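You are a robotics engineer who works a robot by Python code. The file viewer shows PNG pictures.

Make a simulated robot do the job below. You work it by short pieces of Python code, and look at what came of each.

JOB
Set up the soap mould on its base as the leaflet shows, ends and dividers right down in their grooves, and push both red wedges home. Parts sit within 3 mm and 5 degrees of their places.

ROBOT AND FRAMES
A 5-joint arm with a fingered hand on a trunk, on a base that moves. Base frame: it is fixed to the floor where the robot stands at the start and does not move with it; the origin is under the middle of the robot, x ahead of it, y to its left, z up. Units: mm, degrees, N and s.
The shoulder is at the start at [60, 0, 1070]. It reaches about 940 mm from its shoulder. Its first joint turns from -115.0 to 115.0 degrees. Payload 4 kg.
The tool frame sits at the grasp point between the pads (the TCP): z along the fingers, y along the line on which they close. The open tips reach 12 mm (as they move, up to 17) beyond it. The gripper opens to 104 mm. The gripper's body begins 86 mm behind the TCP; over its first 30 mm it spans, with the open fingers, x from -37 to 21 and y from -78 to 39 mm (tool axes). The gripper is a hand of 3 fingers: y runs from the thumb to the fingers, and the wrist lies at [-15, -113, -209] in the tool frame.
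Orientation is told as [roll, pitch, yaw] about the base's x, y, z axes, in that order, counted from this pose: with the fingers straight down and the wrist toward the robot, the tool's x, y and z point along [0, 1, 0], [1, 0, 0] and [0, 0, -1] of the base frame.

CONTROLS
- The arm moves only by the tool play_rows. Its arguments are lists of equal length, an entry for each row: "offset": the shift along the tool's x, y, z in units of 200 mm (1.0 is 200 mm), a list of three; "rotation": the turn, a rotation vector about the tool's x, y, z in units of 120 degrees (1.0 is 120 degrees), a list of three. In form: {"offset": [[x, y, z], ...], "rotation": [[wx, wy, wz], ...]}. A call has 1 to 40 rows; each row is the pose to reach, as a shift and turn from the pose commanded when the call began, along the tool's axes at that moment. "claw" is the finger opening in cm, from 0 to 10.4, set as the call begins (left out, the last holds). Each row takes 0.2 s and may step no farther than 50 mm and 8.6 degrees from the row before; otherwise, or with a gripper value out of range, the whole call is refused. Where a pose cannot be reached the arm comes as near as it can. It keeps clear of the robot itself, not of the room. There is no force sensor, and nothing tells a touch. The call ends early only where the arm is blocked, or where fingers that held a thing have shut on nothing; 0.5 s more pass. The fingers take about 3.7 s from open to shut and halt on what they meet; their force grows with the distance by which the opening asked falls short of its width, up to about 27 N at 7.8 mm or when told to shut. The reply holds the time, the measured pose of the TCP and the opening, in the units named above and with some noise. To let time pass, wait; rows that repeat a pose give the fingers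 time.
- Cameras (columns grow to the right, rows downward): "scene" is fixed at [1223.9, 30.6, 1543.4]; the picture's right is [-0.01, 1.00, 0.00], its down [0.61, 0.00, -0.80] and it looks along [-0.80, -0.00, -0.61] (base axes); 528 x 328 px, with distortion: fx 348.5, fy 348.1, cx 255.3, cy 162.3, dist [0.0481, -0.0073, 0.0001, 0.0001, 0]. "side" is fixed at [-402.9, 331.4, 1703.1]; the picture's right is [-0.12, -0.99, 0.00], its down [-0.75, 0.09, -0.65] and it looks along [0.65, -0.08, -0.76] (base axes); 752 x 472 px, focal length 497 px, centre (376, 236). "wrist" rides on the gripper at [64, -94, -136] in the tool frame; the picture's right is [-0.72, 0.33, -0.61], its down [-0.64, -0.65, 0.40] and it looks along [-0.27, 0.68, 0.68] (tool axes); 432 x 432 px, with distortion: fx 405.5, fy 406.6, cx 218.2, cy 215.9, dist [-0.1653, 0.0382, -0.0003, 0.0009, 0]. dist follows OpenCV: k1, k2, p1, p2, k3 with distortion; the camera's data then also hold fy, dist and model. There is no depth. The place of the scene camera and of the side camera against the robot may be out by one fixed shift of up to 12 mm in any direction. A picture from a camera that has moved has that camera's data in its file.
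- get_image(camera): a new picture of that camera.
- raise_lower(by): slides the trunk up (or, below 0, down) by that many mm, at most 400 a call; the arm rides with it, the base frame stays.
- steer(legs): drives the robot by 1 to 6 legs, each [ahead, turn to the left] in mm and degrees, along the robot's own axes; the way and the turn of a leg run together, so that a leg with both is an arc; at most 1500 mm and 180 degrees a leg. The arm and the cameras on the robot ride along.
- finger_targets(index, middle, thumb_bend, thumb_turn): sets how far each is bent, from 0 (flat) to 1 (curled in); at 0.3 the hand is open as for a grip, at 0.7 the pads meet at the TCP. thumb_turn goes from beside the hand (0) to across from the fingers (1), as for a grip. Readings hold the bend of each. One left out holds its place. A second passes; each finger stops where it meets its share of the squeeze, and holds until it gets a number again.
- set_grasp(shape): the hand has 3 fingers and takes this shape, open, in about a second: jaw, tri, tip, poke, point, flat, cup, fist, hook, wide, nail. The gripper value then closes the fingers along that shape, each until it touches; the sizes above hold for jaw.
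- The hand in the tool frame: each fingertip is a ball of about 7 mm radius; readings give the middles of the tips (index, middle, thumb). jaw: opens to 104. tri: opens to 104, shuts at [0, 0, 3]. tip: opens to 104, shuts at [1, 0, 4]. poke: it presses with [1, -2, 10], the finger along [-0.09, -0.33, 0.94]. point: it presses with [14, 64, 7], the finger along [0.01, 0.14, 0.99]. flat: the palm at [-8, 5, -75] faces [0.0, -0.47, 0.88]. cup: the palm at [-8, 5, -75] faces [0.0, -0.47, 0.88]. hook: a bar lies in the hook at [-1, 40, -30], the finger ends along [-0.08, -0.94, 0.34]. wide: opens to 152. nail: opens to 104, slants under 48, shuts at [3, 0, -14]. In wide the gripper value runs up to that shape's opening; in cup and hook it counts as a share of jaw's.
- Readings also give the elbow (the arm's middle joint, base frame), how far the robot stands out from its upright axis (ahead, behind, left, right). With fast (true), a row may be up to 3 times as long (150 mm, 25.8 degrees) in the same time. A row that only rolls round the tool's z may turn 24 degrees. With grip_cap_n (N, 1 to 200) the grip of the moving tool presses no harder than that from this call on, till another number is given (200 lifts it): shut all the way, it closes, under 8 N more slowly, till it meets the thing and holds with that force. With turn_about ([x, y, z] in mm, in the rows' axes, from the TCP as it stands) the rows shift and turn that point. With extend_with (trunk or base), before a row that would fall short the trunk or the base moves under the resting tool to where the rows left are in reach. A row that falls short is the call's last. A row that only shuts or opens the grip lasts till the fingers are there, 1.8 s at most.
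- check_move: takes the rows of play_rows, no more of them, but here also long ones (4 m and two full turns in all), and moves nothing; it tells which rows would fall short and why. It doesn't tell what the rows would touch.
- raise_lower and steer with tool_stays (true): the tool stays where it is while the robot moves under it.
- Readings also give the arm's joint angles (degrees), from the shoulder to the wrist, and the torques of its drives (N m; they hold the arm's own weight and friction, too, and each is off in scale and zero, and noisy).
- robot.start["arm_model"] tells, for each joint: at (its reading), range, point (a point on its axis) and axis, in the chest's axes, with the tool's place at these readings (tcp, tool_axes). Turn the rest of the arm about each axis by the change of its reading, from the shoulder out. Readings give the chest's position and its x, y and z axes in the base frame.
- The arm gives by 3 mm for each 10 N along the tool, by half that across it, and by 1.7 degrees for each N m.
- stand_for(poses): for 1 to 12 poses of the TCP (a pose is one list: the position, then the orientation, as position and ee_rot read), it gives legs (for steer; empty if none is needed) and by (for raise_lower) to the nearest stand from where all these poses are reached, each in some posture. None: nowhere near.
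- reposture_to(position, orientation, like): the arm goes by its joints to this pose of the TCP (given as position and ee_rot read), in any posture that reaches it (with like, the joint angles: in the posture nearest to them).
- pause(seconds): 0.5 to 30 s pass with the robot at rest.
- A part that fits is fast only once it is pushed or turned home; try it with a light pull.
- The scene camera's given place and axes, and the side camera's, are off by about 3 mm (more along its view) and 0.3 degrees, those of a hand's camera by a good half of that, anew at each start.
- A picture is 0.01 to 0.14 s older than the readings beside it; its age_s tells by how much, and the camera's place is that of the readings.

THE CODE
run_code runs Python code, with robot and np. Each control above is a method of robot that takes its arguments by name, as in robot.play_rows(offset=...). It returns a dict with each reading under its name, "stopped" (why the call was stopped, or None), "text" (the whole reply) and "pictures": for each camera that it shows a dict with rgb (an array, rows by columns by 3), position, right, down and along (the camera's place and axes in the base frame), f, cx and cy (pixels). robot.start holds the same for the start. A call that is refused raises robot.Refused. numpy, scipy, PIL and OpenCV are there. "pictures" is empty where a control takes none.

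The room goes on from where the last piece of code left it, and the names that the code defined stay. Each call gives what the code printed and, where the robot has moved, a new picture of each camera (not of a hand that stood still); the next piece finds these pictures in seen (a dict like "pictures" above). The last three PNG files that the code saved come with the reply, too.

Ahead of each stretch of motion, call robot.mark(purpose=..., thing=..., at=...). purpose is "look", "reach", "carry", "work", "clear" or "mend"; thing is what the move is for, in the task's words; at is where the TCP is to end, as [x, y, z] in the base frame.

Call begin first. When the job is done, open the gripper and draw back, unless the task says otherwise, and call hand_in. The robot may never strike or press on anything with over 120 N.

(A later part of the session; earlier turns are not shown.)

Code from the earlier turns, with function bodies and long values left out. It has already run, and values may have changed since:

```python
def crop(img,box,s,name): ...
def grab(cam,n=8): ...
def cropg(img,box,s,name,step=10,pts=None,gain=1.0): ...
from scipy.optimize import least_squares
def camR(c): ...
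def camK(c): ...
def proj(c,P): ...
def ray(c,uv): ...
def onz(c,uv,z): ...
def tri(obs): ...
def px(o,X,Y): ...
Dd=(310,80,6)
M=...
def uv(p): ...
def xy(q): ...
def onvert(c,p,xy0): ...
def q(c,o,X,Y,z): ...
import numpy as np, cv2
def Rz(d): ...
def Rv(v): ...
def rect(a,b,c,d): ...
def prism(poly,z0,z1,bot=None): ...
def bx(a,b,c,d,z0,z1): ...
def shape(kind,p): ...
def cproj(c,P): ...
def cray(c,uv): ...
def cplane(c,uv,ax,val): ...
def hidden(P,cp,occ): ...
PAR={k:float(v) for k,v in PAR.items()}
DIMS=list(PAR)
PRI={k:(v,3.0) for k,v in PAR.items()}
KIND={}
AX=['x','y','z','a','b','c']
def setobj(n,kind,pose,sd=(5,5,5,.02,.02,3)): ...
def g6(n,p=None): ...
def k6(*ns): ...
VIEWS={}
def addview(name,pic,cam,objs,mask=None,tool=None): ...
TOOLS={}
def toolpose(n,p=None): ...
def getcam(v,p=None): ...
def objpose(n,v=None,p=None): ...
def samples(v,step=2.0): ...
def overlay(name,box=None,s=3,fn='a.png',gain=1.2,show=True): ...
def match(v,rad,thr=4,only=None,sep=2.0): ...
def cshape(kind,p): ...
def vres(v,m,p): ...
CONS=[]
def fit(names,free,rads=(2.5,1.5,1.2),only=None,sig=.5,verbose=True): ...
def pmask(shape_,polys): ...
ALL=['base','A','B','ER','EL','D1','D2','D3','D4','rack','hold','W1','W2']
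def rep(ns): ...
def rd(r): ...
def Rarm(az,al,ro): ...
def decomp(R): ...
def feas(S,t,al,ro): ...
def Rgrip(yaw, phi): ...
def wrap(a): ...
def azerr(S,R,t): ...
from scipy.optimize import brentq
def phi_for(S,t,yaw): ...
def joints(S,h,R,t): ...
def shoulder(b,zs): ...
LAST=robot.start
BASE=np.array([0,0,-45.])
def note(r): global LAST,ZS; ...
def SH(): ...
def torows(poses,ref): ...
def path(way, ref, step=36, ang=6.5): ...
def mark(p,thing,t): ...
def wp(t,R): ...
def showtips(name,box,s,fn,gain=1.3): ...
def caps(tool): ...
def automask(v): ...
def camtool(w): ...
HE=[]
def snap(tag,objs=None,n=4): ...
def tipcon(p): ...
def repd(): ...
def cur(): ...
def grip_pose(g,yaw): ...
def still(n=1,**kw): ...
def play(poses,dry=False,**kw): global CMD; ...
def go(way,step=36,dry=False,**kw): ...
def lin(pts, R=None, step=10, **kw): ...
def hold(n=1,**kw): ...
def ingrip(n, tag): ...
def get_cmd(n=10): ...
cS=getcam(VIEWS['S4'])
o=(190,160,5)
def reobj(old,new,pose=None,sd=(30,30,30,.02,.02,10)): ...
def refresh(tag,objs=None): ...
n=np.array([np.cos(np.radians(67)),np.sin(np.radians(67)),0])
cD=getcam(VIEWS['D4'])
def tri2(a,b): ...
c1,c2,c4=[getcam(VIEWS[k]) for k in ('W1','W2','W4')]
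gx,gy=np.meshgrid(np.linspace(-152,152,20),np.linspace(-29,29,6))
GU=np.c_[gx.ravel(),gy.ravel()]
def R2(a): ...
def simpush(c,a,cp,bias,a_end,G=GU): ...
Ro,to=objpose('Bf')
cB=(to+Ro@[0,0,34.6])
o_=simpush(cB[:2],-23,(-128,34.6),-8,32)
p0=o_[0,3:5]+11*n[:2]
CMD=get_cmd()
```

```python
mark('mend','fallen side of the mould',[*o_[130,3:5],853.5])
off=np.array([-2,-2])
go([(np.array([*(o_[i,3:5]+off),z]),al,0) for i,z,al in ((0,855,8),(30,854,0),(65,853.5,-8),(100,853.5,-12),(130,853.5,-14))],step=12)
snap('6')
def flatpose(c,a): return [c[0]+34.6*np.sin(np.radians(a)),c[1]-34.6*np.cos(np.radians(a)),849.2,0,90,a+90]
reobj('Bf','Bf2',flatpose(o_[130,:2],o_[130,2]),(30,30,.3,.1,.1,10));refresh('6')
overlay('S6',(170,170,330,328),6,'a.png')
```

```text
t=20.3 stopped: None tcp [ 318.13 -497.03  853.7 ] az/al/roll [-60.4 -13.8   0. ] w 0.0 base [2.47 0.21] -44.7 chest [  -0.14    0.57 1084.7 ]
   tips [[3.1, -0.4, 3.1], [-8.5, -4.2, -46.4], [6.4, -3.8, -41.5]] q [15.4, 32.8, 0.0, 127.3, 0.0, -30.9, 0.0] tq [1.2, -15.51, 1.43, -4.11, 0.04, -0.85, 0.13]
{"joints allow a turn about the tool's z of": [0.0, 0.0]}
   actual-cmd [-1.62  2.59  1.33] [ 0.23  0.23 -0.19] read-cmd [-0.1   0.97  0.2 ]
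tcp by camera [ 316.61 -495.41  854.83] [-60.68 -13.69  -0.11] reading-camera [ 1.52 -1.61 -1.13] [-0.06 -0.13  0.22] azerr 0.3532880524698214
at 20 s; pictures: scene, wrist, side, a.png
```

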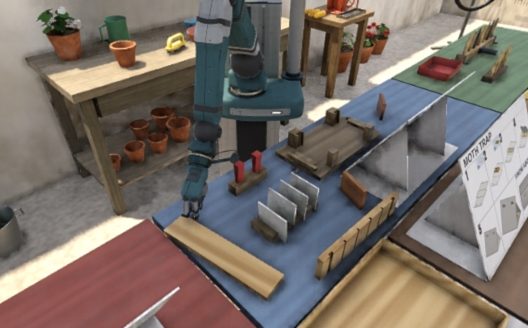

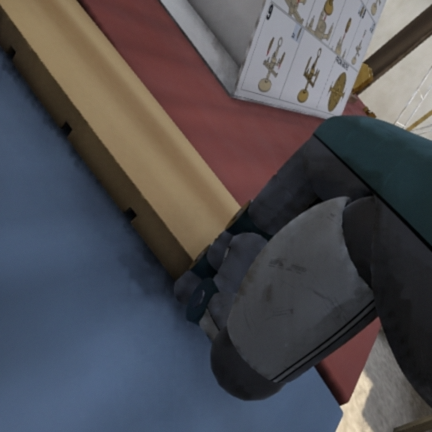

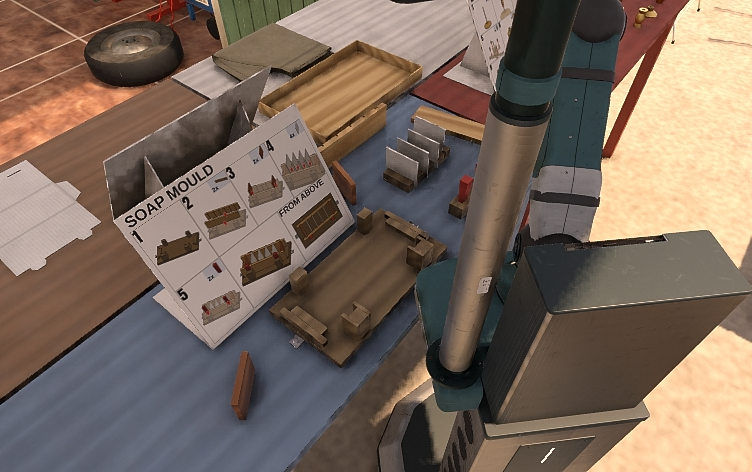

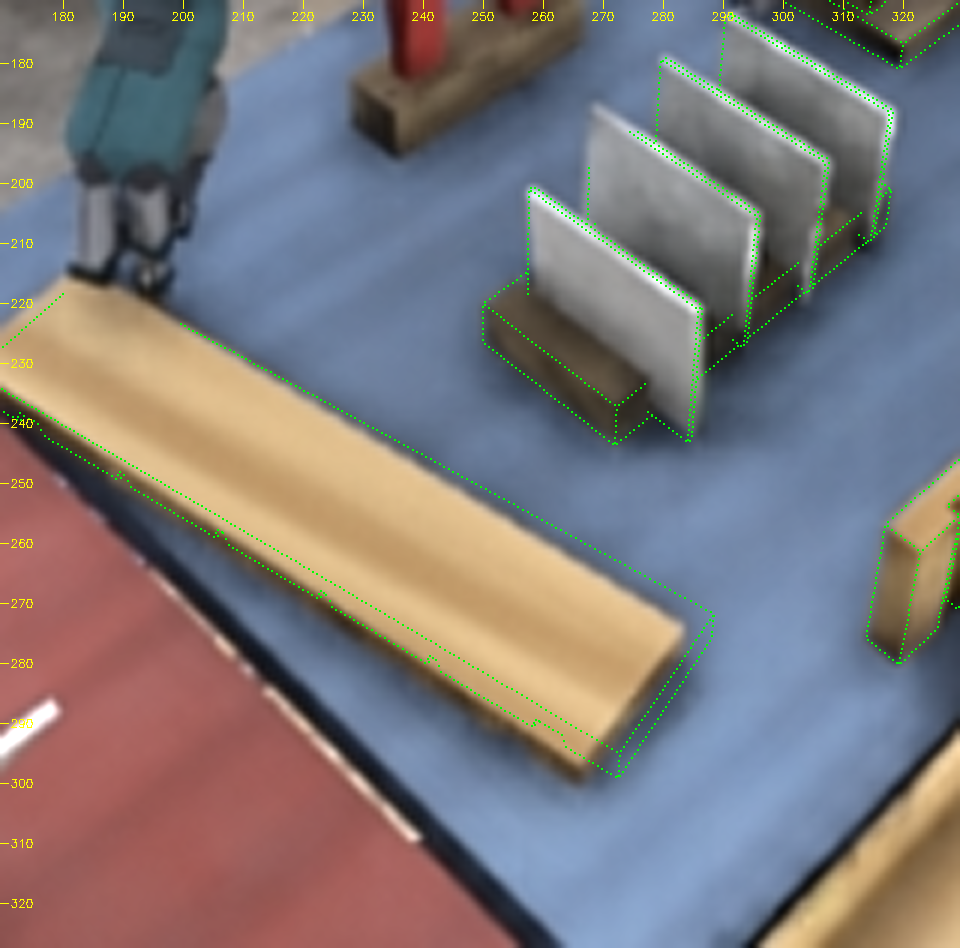

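```python
def setp(n,pose):
    for a,x in zip(AX,pose): PAR[n+'.'+a]=float(x);PRI[n+'.'+a]=(float(x),PRI[n+'.'+a][1])
def flatc(n): Ro,to=objpose(n);return to+Ro@[0,0,34.6],PAR[n+'.c']-90
setp('Bf2',flatpose((449,-514),10));fit(['S6','D6'],k6('Bf2'),rads=(3,2,1.2),only=['Bf2']);c,a=flatc('Bf2');print(c,a)
tip=CMD[1]+CMD[0]@[3,0,3];loc=R2(-a)@(tip-c)[:2];print(loc)
o_=simpush(c[:2],a,(loc[0],34.6),-8,32);print(o_[0],o_[-1])
off=CMD[1][:2]-o_[0,3:5]
mark('mend','fallen side of the mould',[*(o_[-1,3:5]+off),853.5])
go([(np.array([*(o_[i,3:5]+off),853.5]),-14,0) for i in (len(o_)//2,-1)],step=12)
snap('7')
reobj('Bf2','Bf3',flatpose(o_[-1,:2],o_[-1,2]),(30,30,.5,.3,.3,10));refresh('7')
fit(['S7','D7'],k6('Bf3'),rads=(4,3,2,1.2),only=['Bf3']);print(flatc('Bf3'))
overlay('S7',(130,170,330,328),5,'a.png');overlay('W7',None,2,'b.png')
```

```text
{'S6': (105, 0.19), 'D6': (61, 0.96)}
[ 446.22 -510.04  849.95] 9.643680214049638
[-121.09   33.65]
[ 446.22 -510.04    9.64  319.78 -488.82] [ 459.85 -540.3    31.83  334.76 -568.39]
t=22.6 stopped: None tcp [ 333.68 -577.35  852.1 ] az/al/roll [-62.9 -13.7  -0. ] w 0.0 base [2.47 0.21] -44.7 chest [  -0.07    0.49 1084.7 ]
   tips [[2.3, 0.9, 3.7], [-8.5, -4.2, -46.4], [6.4, -3.8, -41.5]] q [17.9, 39.8, 0.0, 111.6, 0.0, -22.2, 0.0] tq [0.62, -18.73, 1.07, -4.68, -0.06, -0.96, 0.17]
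{"joints allow a turn about the tool's z of": [0.0, 0.0]}
   actual-cmd [-0.93  1.09 -1.04] [ 0.15  0.15 -0.16] read-cmd [ 0.48  0.21 -1.4 ]
tcp by camera [ 332.28 -576.48  852.46] [-63.11 -13.8   -0.09] reading-camera [ 1.41 -0.88 -0.36] [ 0.12 -0.02  0.16] azerr 0.25780524573070807
{'S7': (128, 0.37), 'D7': (64, 0.49)}
(array([ 455.23, -545.16,  851.66]), np.float64(30.979829837247536))
at 23 s; pictures: scene, wrist, side, a.png, b.png
```

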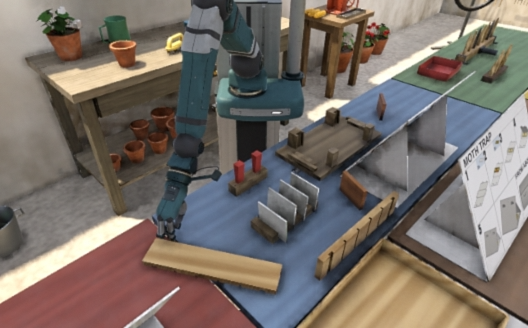

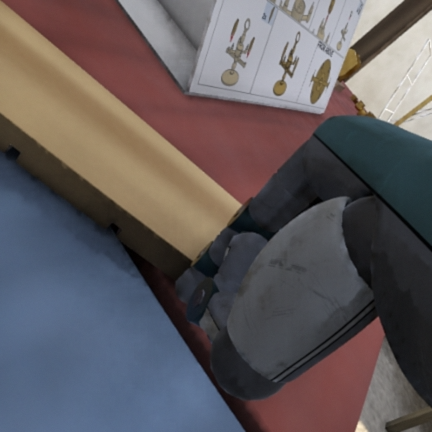

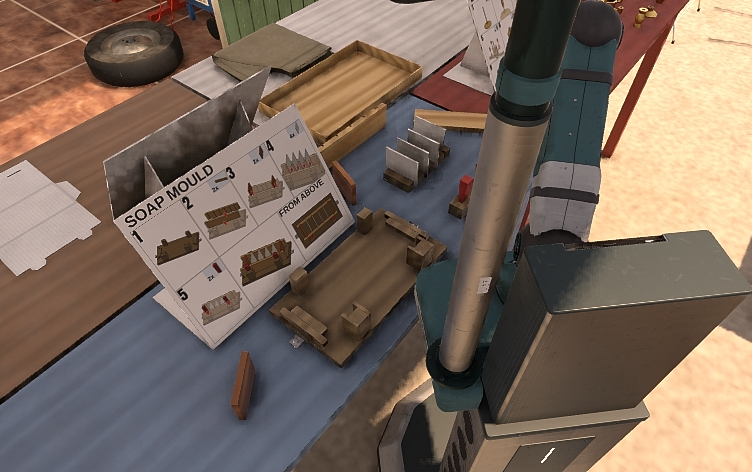

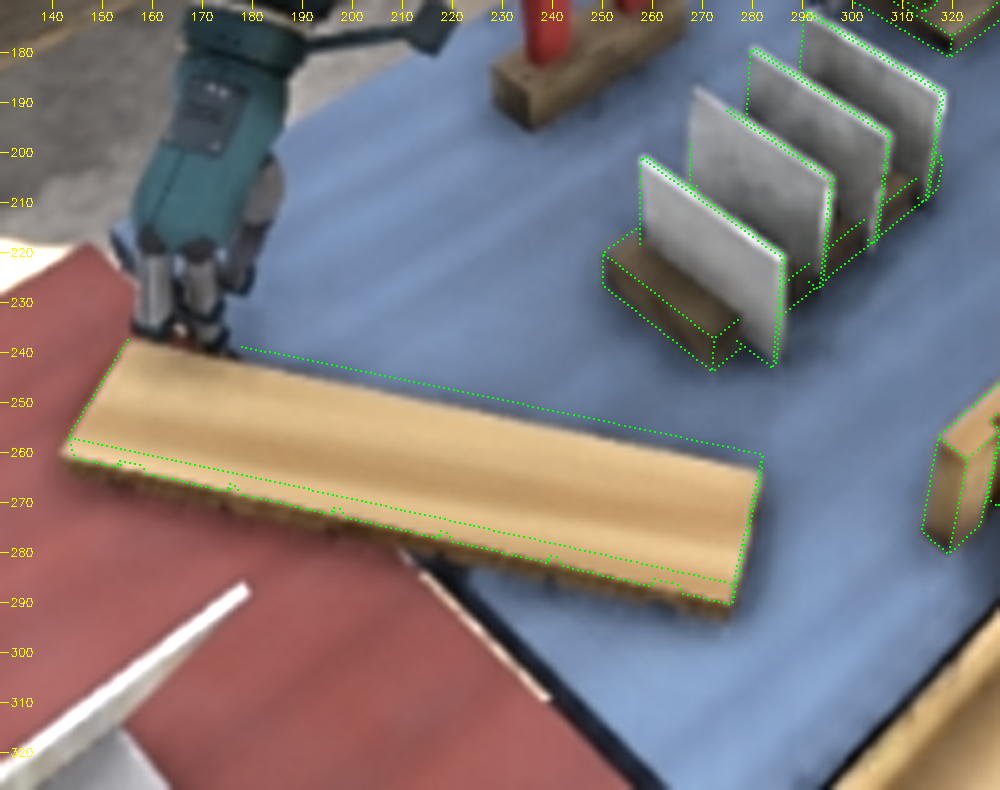

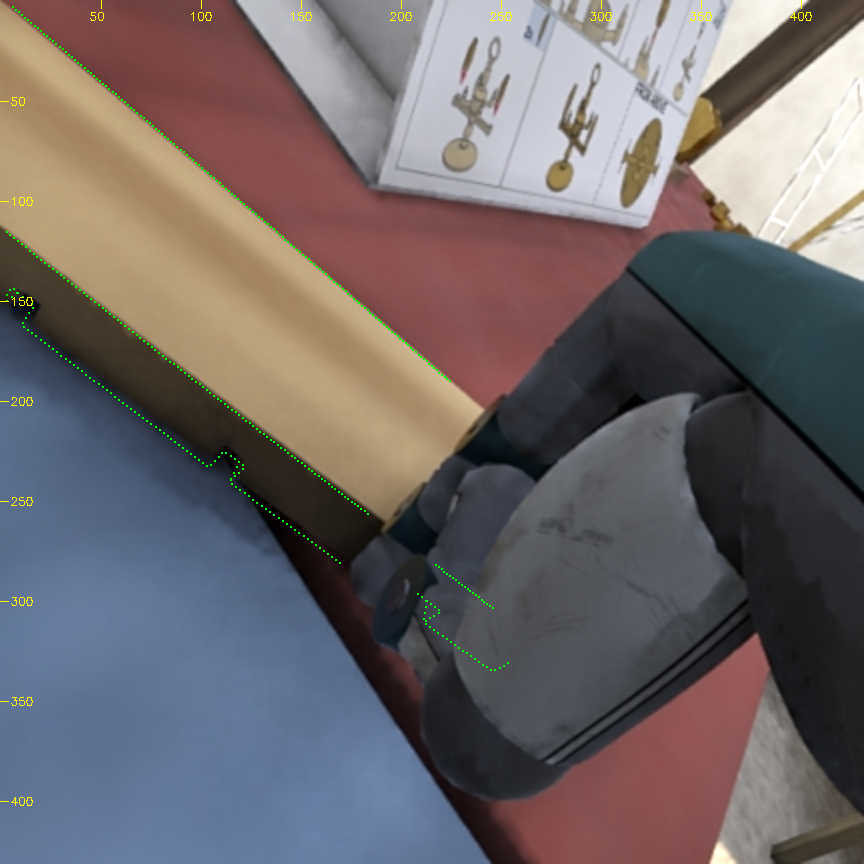

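```python
setp('Bf3',flatpose((458,-548),31));setp('Bf2',flatpose((449,-514),10))
PAR['Dh']=88.;PRI['Dh']=(88,3)
for i in (1,2,3,4): g=g6('d%d'%i);g[2]=PAR['zt'];setp('d%d'%i,g);PRI['d%d.z'%i]=(841,20)
setp('W2',(301,-320,936,0,1,0))
for k in TOOLS:
    for a,s in zip(AX,(.7,.7,.7,.12,.12,.12)): PRI[k+'.'+a]=(0,s)
for k in ('S0','D0'): VIEWS[k]['objs']=['base','A','B','ER','EL','d1','d2','d3','rack','hold','W1','W2','leaf']
for k in ('W1','W2'): VIEWS[k]['objs']=['B']
for nme in ('Bf','Bf2','Bf3','A2'): PRI[nme+'.z']=(PAR[nme+'.z'],20)
ONT=['A','B','A2','ER','EL','rack','hold','d1','d2','d3','d4']
def ztcon(p): return [(p[n+'.z']-p['zt'])/.05 for n in ONT]+[(p['base.z']-p['bh']-p['zt'])/.05]+[(p[n+'.z']-p['St']/2-p['zt'])/.1 for n in ('Bf','Bf2','Bf3')]
CONS[:]=[ztcon,tipcon]
GV=['S0','D0','W1','W2','W4','S4','D4','W5','W6','S6','W7','S7','D7']
GF=k6('cS','cD','cW','T1','T2','T4','T5','T6','T7','base','W1','W2','Bf','Bf2','Bf3',*ONT)+['zt','sh.x','sh.y','sh.z']
fit(GV,GF+DIMS,rads=(2.5,2,1.5,1.2));repd();rep(['cW','cS','cD','sh','T1','T2','T4','T5','T6','T7','base','d1','d2','d3','d4','W1','W2','Bf3']);print(flatc('Bf3'))
CONS[:]=[]
for R,t,R2_,t2 in HE: print(R.T@(t-t2))
overlay('S7',(130,170,330,328),5,'a.png');overlay('W5',None,2,'b.png')
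```

```text
{'S0': (716, 0.14), 'D0': (1032, 0.14), 'W1': (536, 0.1), 'W2': (597, 0.13), 'W4': (84, 0.09), 'S4': (525, 0.13), 'D4': (1028, 0.14), 'W5': (781, 0.29), 'W6': (381, 0.14), 'S6': (555, 0.13), 'W7': (406, 0.16), 'S7': (540, 0.16), 'D7': (1016, 0.16)}
{'b0': -105.8, 'b1': 84.2, 'bl': 179.9, 'bh': 17.1, 'pv': 104.2, 'p0': 57.9, 'p1': 78.9, 'pw': 14.8, 'ph': 54.9, 'co': 19.9, 'ci': 12.9, 'c0': -100.6, 'c1': -62.1, 'c2': -73.9, 'ch': 54.7, 'sw': 58.0, 'tw': 40.9, 's0': 161.6, 's1': 174.1, 't0': 142.8, 'sh': 13.4, 'th': 13.3, 'St': 15.9, 'Sl': 320.3, 'Sh': 68.8, 'gd': 6.1, 'gp': 52.0, 'ge': 129.7, 'gw': 5.3, 'gW': 12.8, 'El': 95.0, 'Et': 11.2, 'Eh': 69.3, 'Dl': 95.0, 'Dt': 2.4, 'Dh': 89.3, 'Rw': 80.7, 'Rl': 185.5, 'Rh': 24.4, 'Hw': 35.4, 'Hl': 130.7, 'Hh': 32.8, 'Wt': 20.9, 'Ww': 23.5, 'Wh': 85.2, 'Wa': 10.7, 'Wb': 0.6, 'zt': 842.2}
cW [ 1.53  2.31 -2.35  0.01  0.03 -0.03]
cS [ 1.15  1.17 -0.64  0.4   0.01  0.3 ]
cD [-0.63  0.01  1.05  0.02 -0.08 -0.17]
sh [2.97 6.83 2.33 0.   0.   0.  ]
T1 [ 0.79 -0.41 -0.33 -0.04  0.08 -0.  ]
T2 [-0.38 -0.5   0.2  -0.09  0.02  0.05]
T4 [ 0.17  0.37 -0.08  0.06 -0.03 -0.01]
T5 [ 0.1  -1.16  0.42  0.02 -0.02  0.06]
T6 [ 0.18  1.3  -0.88  0.    0.01  0.03]
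T7 [-0.74  0.36  0.66  0.07 -0.13 -0.1 ]
base [366.1   59.32 859.38   0.01   0.    -0.19]
d1 [ 472.83 -237.73  842.25   -0.92    0.      0.06]
d2 [ 472.67 -282.66  842.25   -0.76    0.      0.12]
d3 [ 473.29 -328.62  842.25   -0.08    0.     -0.66]
d4 [ 491.18 -382.65  842.25    0.04   -0.      0.41]
W1 [ 303.76 -251.56  938.75   -0.28    3.16   -0.5 ]
W2 [ 284.98 -306.7   920.11    0.05    0.87   -0.35]
Bf3 [ 474.48 -577.38  850.24    0.61   89.77  120.64]
(array([ 457.05, -547.49,  850.38]), np.float64(30.635485740649756))
[0.65 0.18 1.24]
[ 0.33 -0.52 -0.32]
[ 0.28 -0.64 -0.26]
[ 1.2  -0.14  0.92]
[-1.22  1.09 -0.19]
[0.52 1.82 1.61]
[0.85 1.3  0.69]
at 23 s; pictures: a.png, b.png
```

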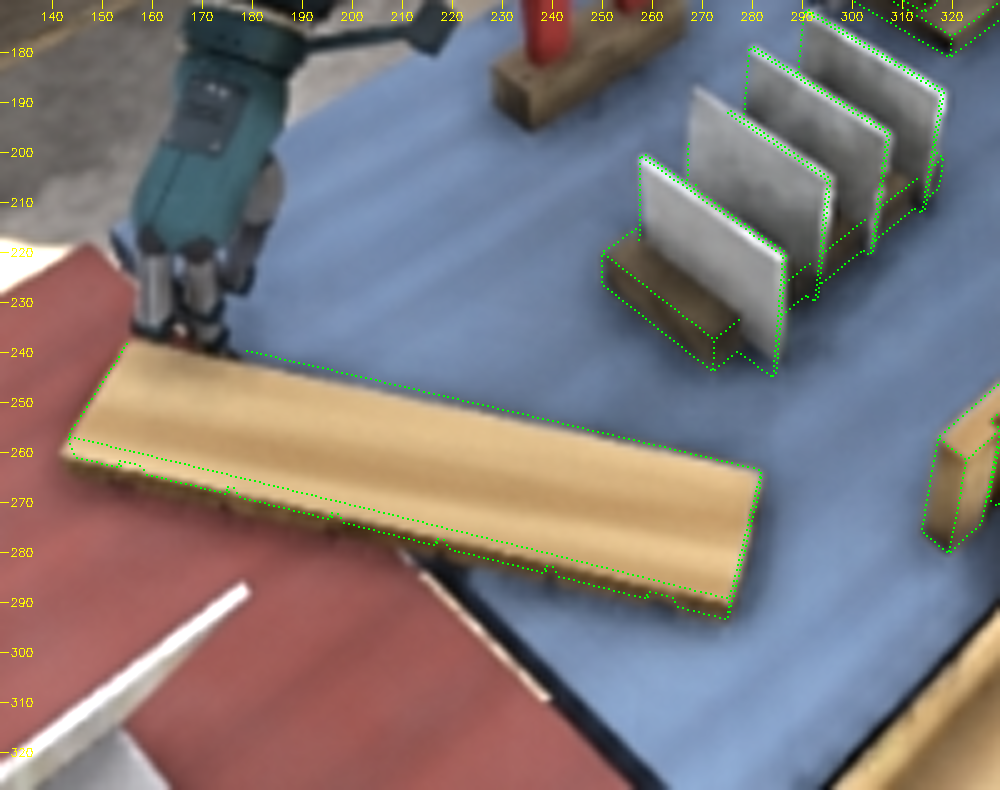

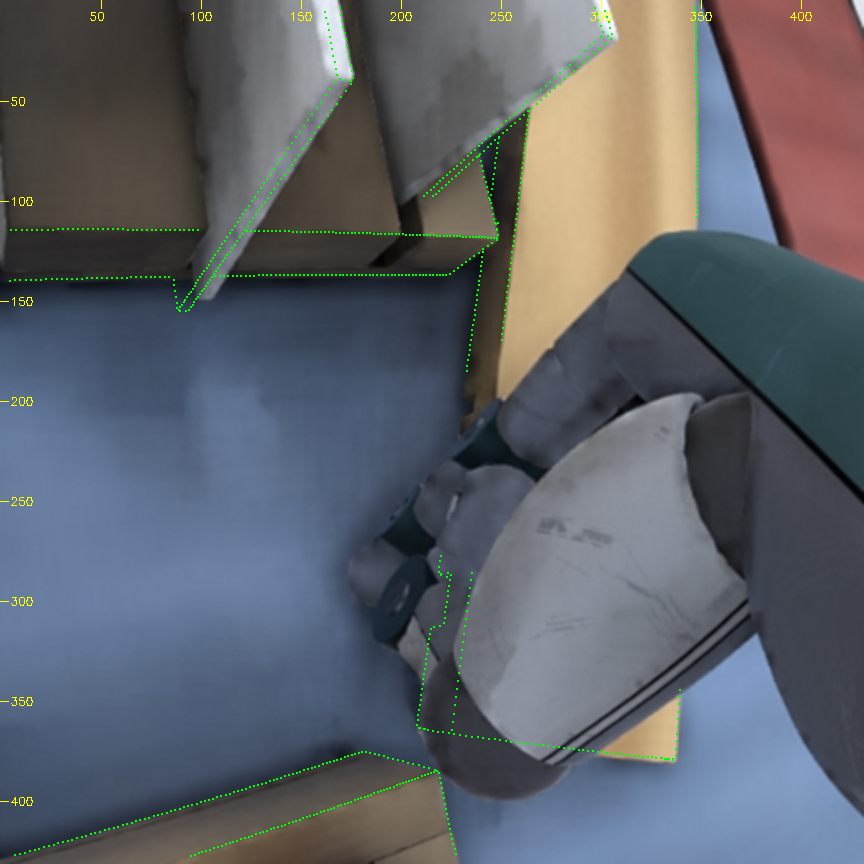

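```python
def fitpts(obs,free):
    def f(x):
        p={**PAR,**dict(zip(free,x))};o=[]
        for vn,n,loc,pxl in obs:
            v=VIEWS[vn];R,t=objpose(n,v,p);o+=list(cproj(getcam(v,p),t+R@np.array(loc(p) if callable(loc) else loc,float))[0]-pxl)
        return np.r_[np.array(o)/.5,[(p[k]-PRI[k][0])/PRI[k][1] for k in free]]
    s=least_squares(f,[PAR[k] for k in free]);PAR.update(zip(free,s.x));print('pt res',s.fun[:2*len(obs)]*.5)
o=(130,170,5);cS=getcam(VIEWS['S7'])
cs=[(60,453),(133,338),(762,470),(733,600)]
print([cplane(cS,px(o,*p),2,858.1) for p in cs])
PRI['Bf3.a']=(0,2);PRI['Bf3.b']=(90,2);PRI['Bf3.z']=(850.2,1)
fitpts([('S7','Bf3',l,px(o,*p)) for l,p in zip([(-8,160,0),(-8,160,69),(-8,-160,69),(-8,-160,0)],cs)],k6('Bf3'));print(g6('Bf3'),flatc('Bf3'))
fit(['S7','D7','W7'],k6('Bf3','T7'),rads=(2,2,1.5,1.2),only=['Bf3']);print(g6('Bf3'),flatc('Bf3'),g6('T7'))
Ro,to=objpose('Bf3');print([to+Ro@l for l in [(8,160,0),(8,160,69),(8,-160,69),(8,-160,0)]])
overlay('S7',(130,170,330,328),5,'a.png');overlay('W7',None,2,'b.png');overlay('D7',(380,85,500,200),8,'c.png')
```

```text
[array([ 340.68, -665.37,  858.1 ]), array([ 304.48, -604.2 ,  858.1 ]), array([ 578.33, -437.42,  858.1 ]), array([ 614.34, -496.37,  858.1 ])]
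pt res [ 0.56 -0.17 -0.37  0.21 -0.16 -0.04 -0.05  0.1 ]
[ 478.06 -580.41  850.41    0.37   89.54  121.9 ] (array([ 459.89, -550.96,  850.68]), np.float64(31.901904741732437))
{'S7': (173, 0.3), 'D7': (62, 0.24), 'W7': (8, 0.48)}
[ 477.42 -581.65  849.08    0.75   90.36  122.24] (array([ 459.21, -552.23,  848.86]), np.float64(32.238836654615454)) [-0.61  0.06 -0.08  0.    0.   -0.01]
[array([ 341.35, -665.94,  842.42]), array([ 305.03, -607.27,  841.99]), array([ 577.12, -438.86,  839.31]), array([ 613.43, -497.52,  839.75])]
at 23 s; pictures: a.png, b.png, c.png
```

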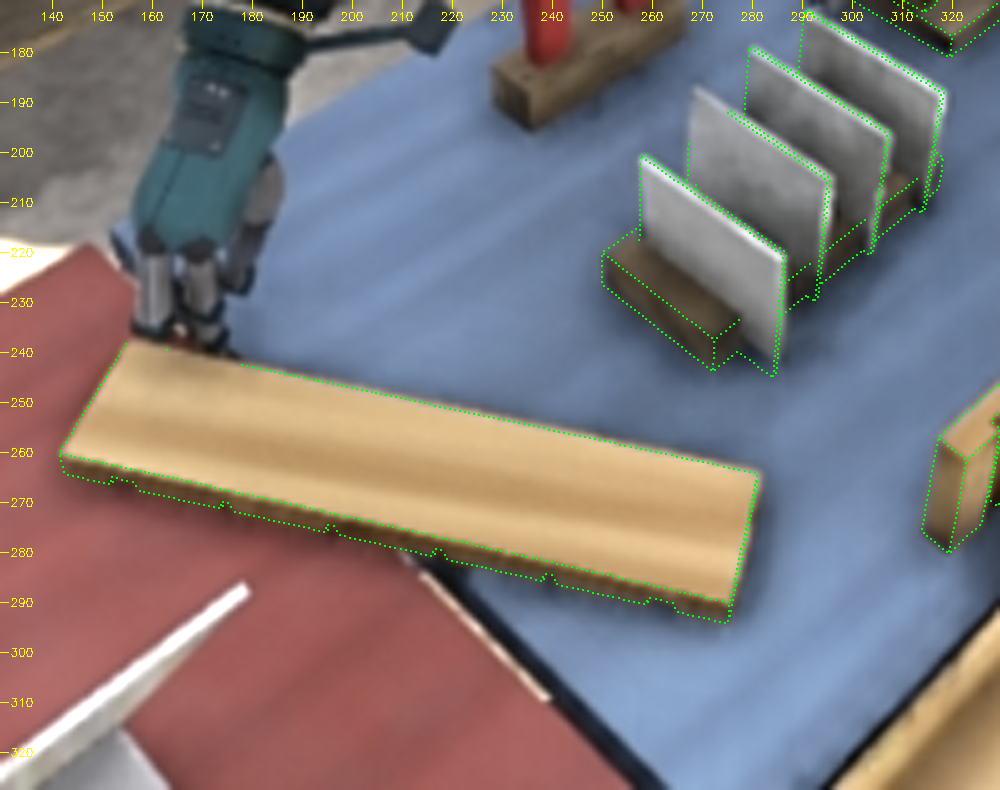

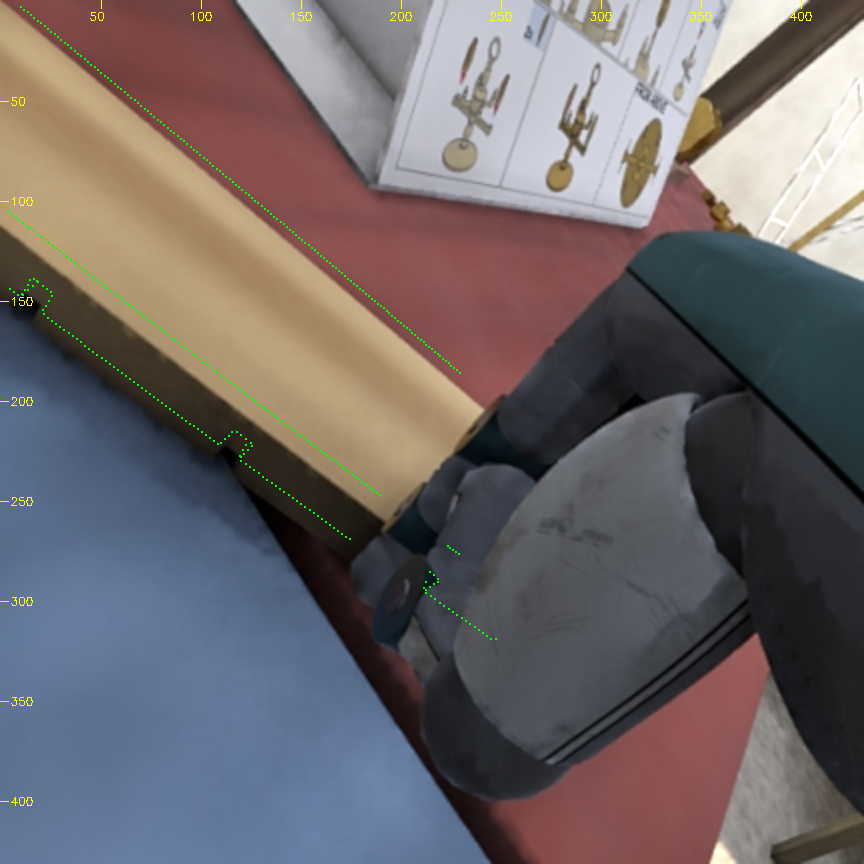

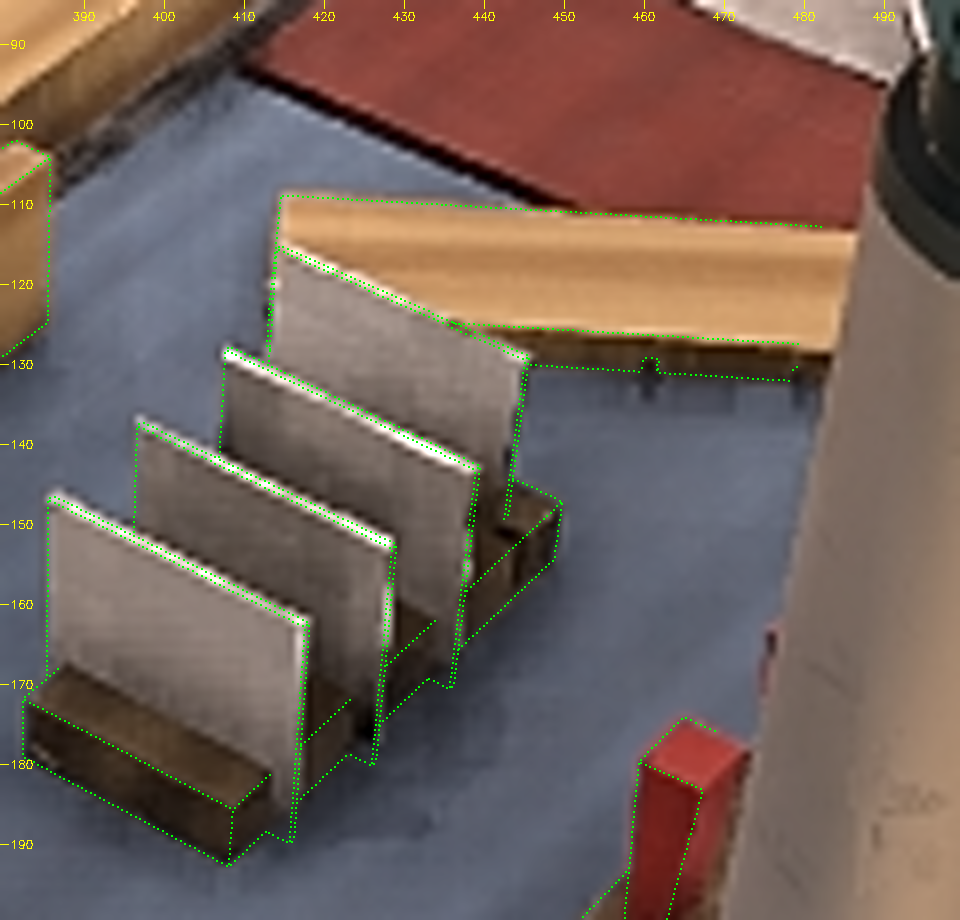

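```python
t=CMD[1]
Rg,tg=grip_pose([459,-551,852],-58)
mark('mend','fallen side of the mould',tg)
go([(t+[-4,8,14],-14,0),(t+[20,12,55],-10,2),wp(tg+[0,0,62],Rg)],step=28)
note(robot.set_grasp(shape='jaw'))
snap('8')
reobj('Bf3','Bf4',flatpose((459,-551),32),(30,30,.7,.3,.3,10));PAR['Bf4.z']=850.1;PRI['Bf4.z']=(850.1,.7);refresh('8')
def loose(tag):
    for a,s in zip(AX,(.7,.7,.7,.12,.12,.12)): PRI['T'+tag+'.'+a]=(0,s)
loose('8')
fit(['S8','D8'],k6('Bf4'),rads=(2,1.5,1.2),only=['Bf4']);print(flatc('Bf4'))
fit(['S8','D8','W8'],k6('Bf4','T8'),rads=(4,3,2,1.2),only=['Bf4']);print(flatc('Bf4'),g6('T8'))
overlay('S8',(130,170,330,328),5,'a.png');overlay('W8',None,2,'b.png')
```

```text
phi 4.249222242038052 tcp [ 459.05 -551.56  855.49] joints [  7.38  45.97  90.4    6.42   7.04 542.08]
t=24.9 stopped: None tcp [ 459.55 -550.34  917.8 ] az/al/roll [-52.22  -0.21   7.12] w 0.0 base [2.47 0.21] -44.7 chest [  -0.14    0.42 1084.7 ]
   tips [[2.3, 0.9, 3.7], [-8.5, -4.2, -46.4], [6.4, -3.8, -41.5]] q [7.4, 39.5, 0.0, 90.2, 0.0, 13.2, 7.0] tq [0.49, -20.82, 1.33, -6.57, -0.09, -0.79, 0.14]
{"joints allow a turn about the tool's z of": [0.0, 0.0]}
   actual-cmd [-1.32 -0.21  1.13] [-0.07  0.18 -0.14] read-cmd [0.5  1.22 0.31]
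t=25.8 stopped: None tcp [ 459.76 -550.13  917.9 ] az/al/roll [-52.22  -0.21   7.12] w 97.1 base [2.47 0.21] -44.7 chest [  -0.      0.42 1084.7 ]
   tips [[4.2, 53.4, 4.2], [-10.8, 54.8, 4.4], [0.6, -55.2, 4.5]] q [7.4, 39.4, 0.0, 90.3, 0.0, 13.0, 7.0] tq [0.87, -20.28, 1.18, -6.37, -0.04, -0.8, 0.15]
tcp by camera [ 457.93 -551.55  918.73] [-52.76  -0.23   6.75] reading-camera [ 1.83  1.42 -0.83] [ 0.15 -0.17  0.24] azerr 0.3790264052898067
{'S8': (171, 0.28), 'D8': (58, 0.25)}
(array([ 458.07, -552.25,  848.48]), np.float64(31.430795705627645))
{'S8': (120, 0.34), 'D8': (59, 0.25), 'W8': (281, 0.12)}
(array([ 456.73, -545.59,  852.56]), np.float64(31.348023345239824)) [-2.77  3.05  0.12  0.08  0.13 -0.01]
at 26 s; pictures: scene, wrist, side, a.png, b.png
```

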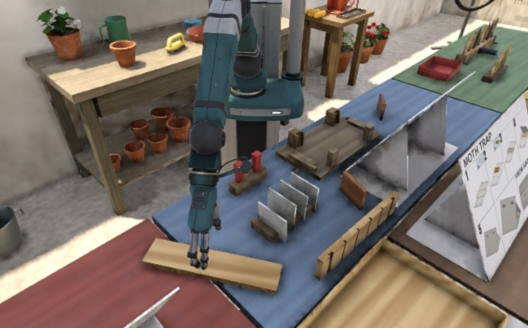

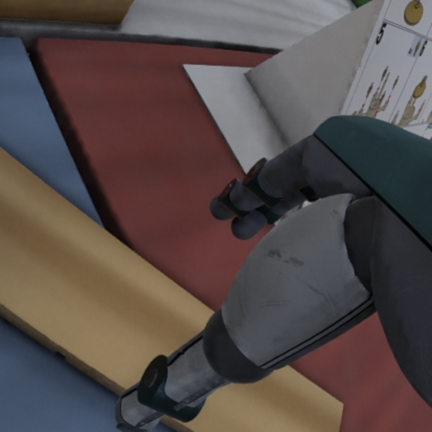

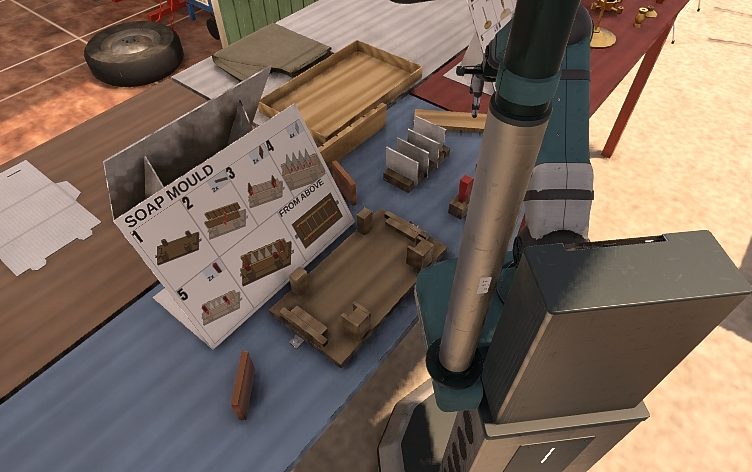

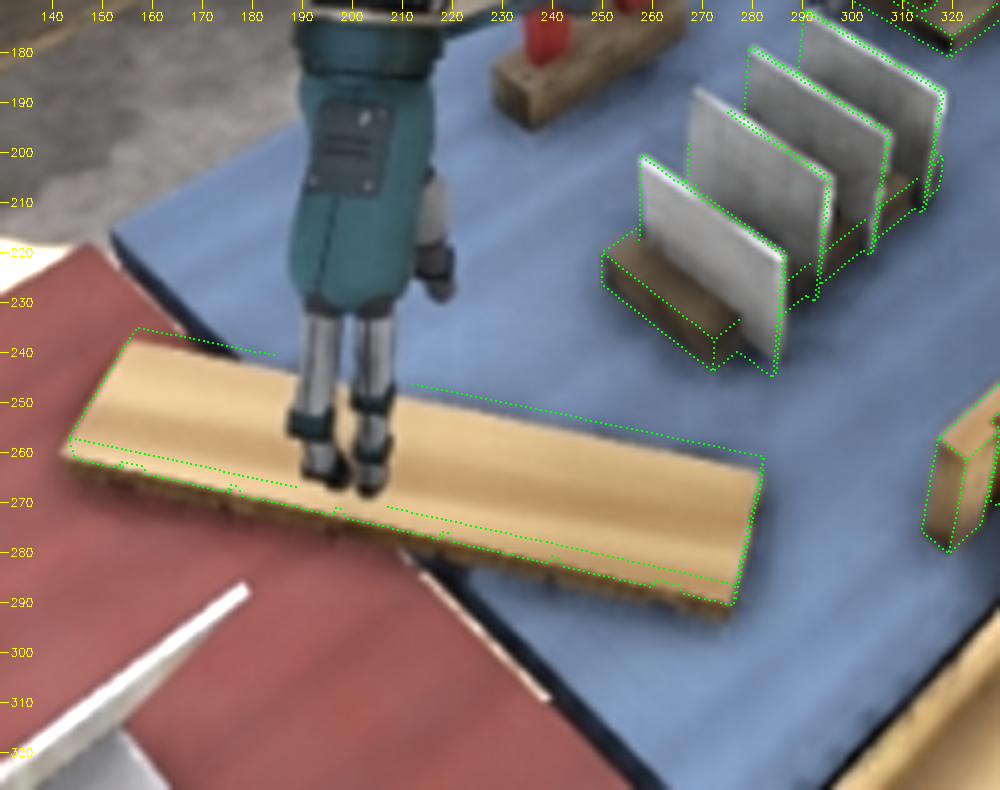

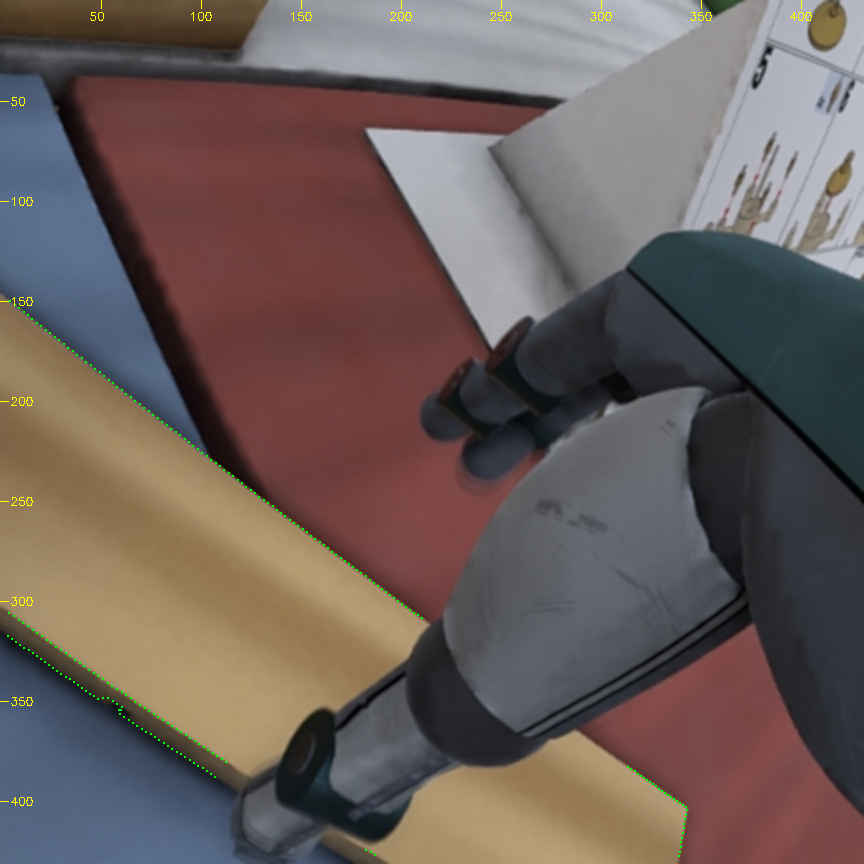

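```python
_match=match
FIXRAD=[1.4]
def match(v,rad,**kw): return _match(v,rad if v['cam']=='cW' else min(rad,FIXRAD[0]),**kw)
for nme in ('Bf3','Bf4'): setobj(nme,'side',flatpose((459.5,-550.5),31.8),(30,30,20,.05,.05,10));PAR[nme+'.z']=850.2
for k in ('W7','S7','D7'): VIEWS[k]['objs']=[x if x!='Bf3' else 'Bf4' for x in VIEWS[k]['objs']]
for k in ('T7','T8'): setp(k,[0]*6)
setp('W2',(301,-320,938.7,0,1,0));PAR['Dh']=85.;PRI['Dh']=(85,2)
for i in (1,2,3,4): PAR['d%d.z'%i]=846.3
fitpts([('W5','d3',(-47.5,0,0),(103,148.5)),('W5','d3',(-47.5,0,85),(171.5,38.5))],['d3.x','d3.y','d3.z','d3.a'])
fitpts([('W5','d4',(-47.5,0,20),(203,101)),('W5','d4',(-47.5,0,85),(304,19.5))],['d4.x','d4.y','d4.z','d4.a']);rep(['d3','d4'])
ONT=['A','B','A2','ER','EL','rack','hold']
def ztcon(p): return [(p[n+'.z']-p['zt'])/.05 for n in ONT]+[(p['base.z']-p['bh']-p['zt'])/.05]+[(p[n+'.z']-p['St']/2-p['zt'])/.1 for n in ('Bf','Bf2','Bf4')]+[(p['d%d.z'%i]-p['d1.z'])/.1 for i in (2,3,4)]+[(p['W1.z']-p['W2.z'])/.1]
CONS[:]=[ztcon,tipcon]
GV=['S0','D0','W1','W2','W4','S4','D4','W5','W6','S6','W7','S7','D7','W8']
for k,keep in (('S6','Bf2'),('S7','Bf4')): VIEWS[k]['objs']=[keep]
GF=k6('cS','cD','cW','T1','T2','T4','T5','T6','T7','T8','base','W1','W2','Bf','Bf2','Bf4','d1','d2','d3','d4',*ONT)+['zt','sh.x','sh.y','sh.z']
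fit(['W7','W8'],k6('T7','T8'),rads=(8,5,3,2));rep(['T7','T8'])
fit(GV,GF+DIMS,rads=(2.5,2,1.5,1.2));repd();rep(['cW','cS','cD','sh','T1','T2','T4','T5','T6','T7','T8','base','d1','d2','d3','d4','W1','W2']);print(flatc('Bf4'),flatc('Bf2'))
CONS[:]=[]
overlay('S7',(130,170,330,328),5,'a.png');overlay('W5',(0,0,350,200),3,'b.png');overlay('S6',(130,170,330,328),5,'c.png')
```

```text
pt res [-0.31  0.34  0.04 -0.19]
pt res [ 0.74 -0.57 -0.33  0.42]
d3 [ 475.51 -333.8   844.11   -2.72    0.     -0.66]
d4 [ 490.16 -375.9   846.68    4.32   -0.      0.41]
{'W7': (429, 0.28), 'W8': (282, 0.27)}
T7 [ 1.97 -2.23  1.87  0.09  0.18  0.04]
T8 [ 0.6  -0.92 -1.29 -0.    0.14  0.22]
{'S0': (726, 0.14), 'D0': (1034, 0.14), 'W1': (535, 0.11), 'W2': (594, 0.13), 'W4': (84, 0.07), 'S4': (524, 0.14), 'D4': (1028, 0.15), 'W5': (874, 0.24), 'W6': (373, 0.23), 'S6': (110, 0.19), 'W7': (421, 0.08), 'S7': (175, 0.2), 'D7': (1017, 0.16), 'W8': (281, 0.12)}
{'b0': -105.6, 'b1': 84.1, 'bl': 179.7, 'bh': 17.4, 'pv': 104.2, 'p0': 57.9, 'p1': 78.8, 'pw': 14.8, 'ph': 54.9, 'co': 19.9, 'ci': 12.8, 'c0': -100.5, 'c1': -62.1, 'c2': -73.9, 'ch': 54.8, 'sw': 57.9, 'tw': 40.8, 's0': 161.5, 's1': 174.1, 't0': 142.8, 'sh': 13.6, 'th': 13.3, 'St': 15.8, 'Sl': 320.6, 'Sh': 69.5, 'gd': 6.0, 'gp': 52.1, 'ge': 130.1, 'gw': 5.3, 'gW': 13.2, 'El': 94.9, 'Et': 11.2, 'Eh': 69.5, 'Dl': 94.1, 'Dt': 3.1, 'Dh': 83.5, 'Rw': 80.2, 'Rl': 185.1, 'Rh': 25.0, 'Hw': 35.3, 'Hl': 130.2, 'Hh': 33.0, 'Wt': 20.8, 'Ww': 23.1, 'Wh': 85.2, 'Wa': 10.4, 'Wb': 0.9, 'zt': 841.7}
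cW [ 1.19  1.94 -2.37  0.11 -0.06 -0.02]
cS [ 0.1   1.13 -0.46  0.41 -0.    0.25]
cD [ 0.42  0.25  0.72 -0.02 -0.17 -0.13]
sh [3.   7.92 1.48 0.   0.   0.  ]
T1 [ 0.47 -0.03 -0.    0.02  0.04 -0.01]
T2 [-0.75 -0.    0.4  -0.02 -0.02  0.03]
T4 [ 0.04  0.26 -0.09  0.04 -0.01 -0.01]
T5 [ 0.02 -0.67  0.45 -0.01 -0.03  0.07]
T6 [-0.12  2.31 -1.58 -0.11 -0.01  0.05]
T7 [ 0.29 -1.48  1.34  0.05 -0.03 -0.06]
T8 [ 0.11 -0.26 -0.53  0.04  0.01 -0.04]
base [365.97  59.55 859.11   0.     0.    -0.19]
d1 [ 472.97 -237.7   847.47   -1.08    0.     -0.04]
d2 [ 473.02 -282.58  847.47   -0.57    0.      0.08]
d3 [ 473.43 -331.32  847.48   -2.56    0.     -0.39]
d4 [ 491.63 -380.84  847.46    1.75   -0.      0.08]
W1 [ 303.74 -251.13  938.72   -0.34    3.03   -0.56]
W2 [ 302.43 -321.29  938.72   -0.06    1.62   -0.56]
(array([ 458.65, -551.37,  849.54]), np.float64(31.281793768024045)) (array([ 445.71, -509.22,  849.75]), np.float64(9.862023737177523))
at 26 s; pictures: a.png, b.png, c.png
```

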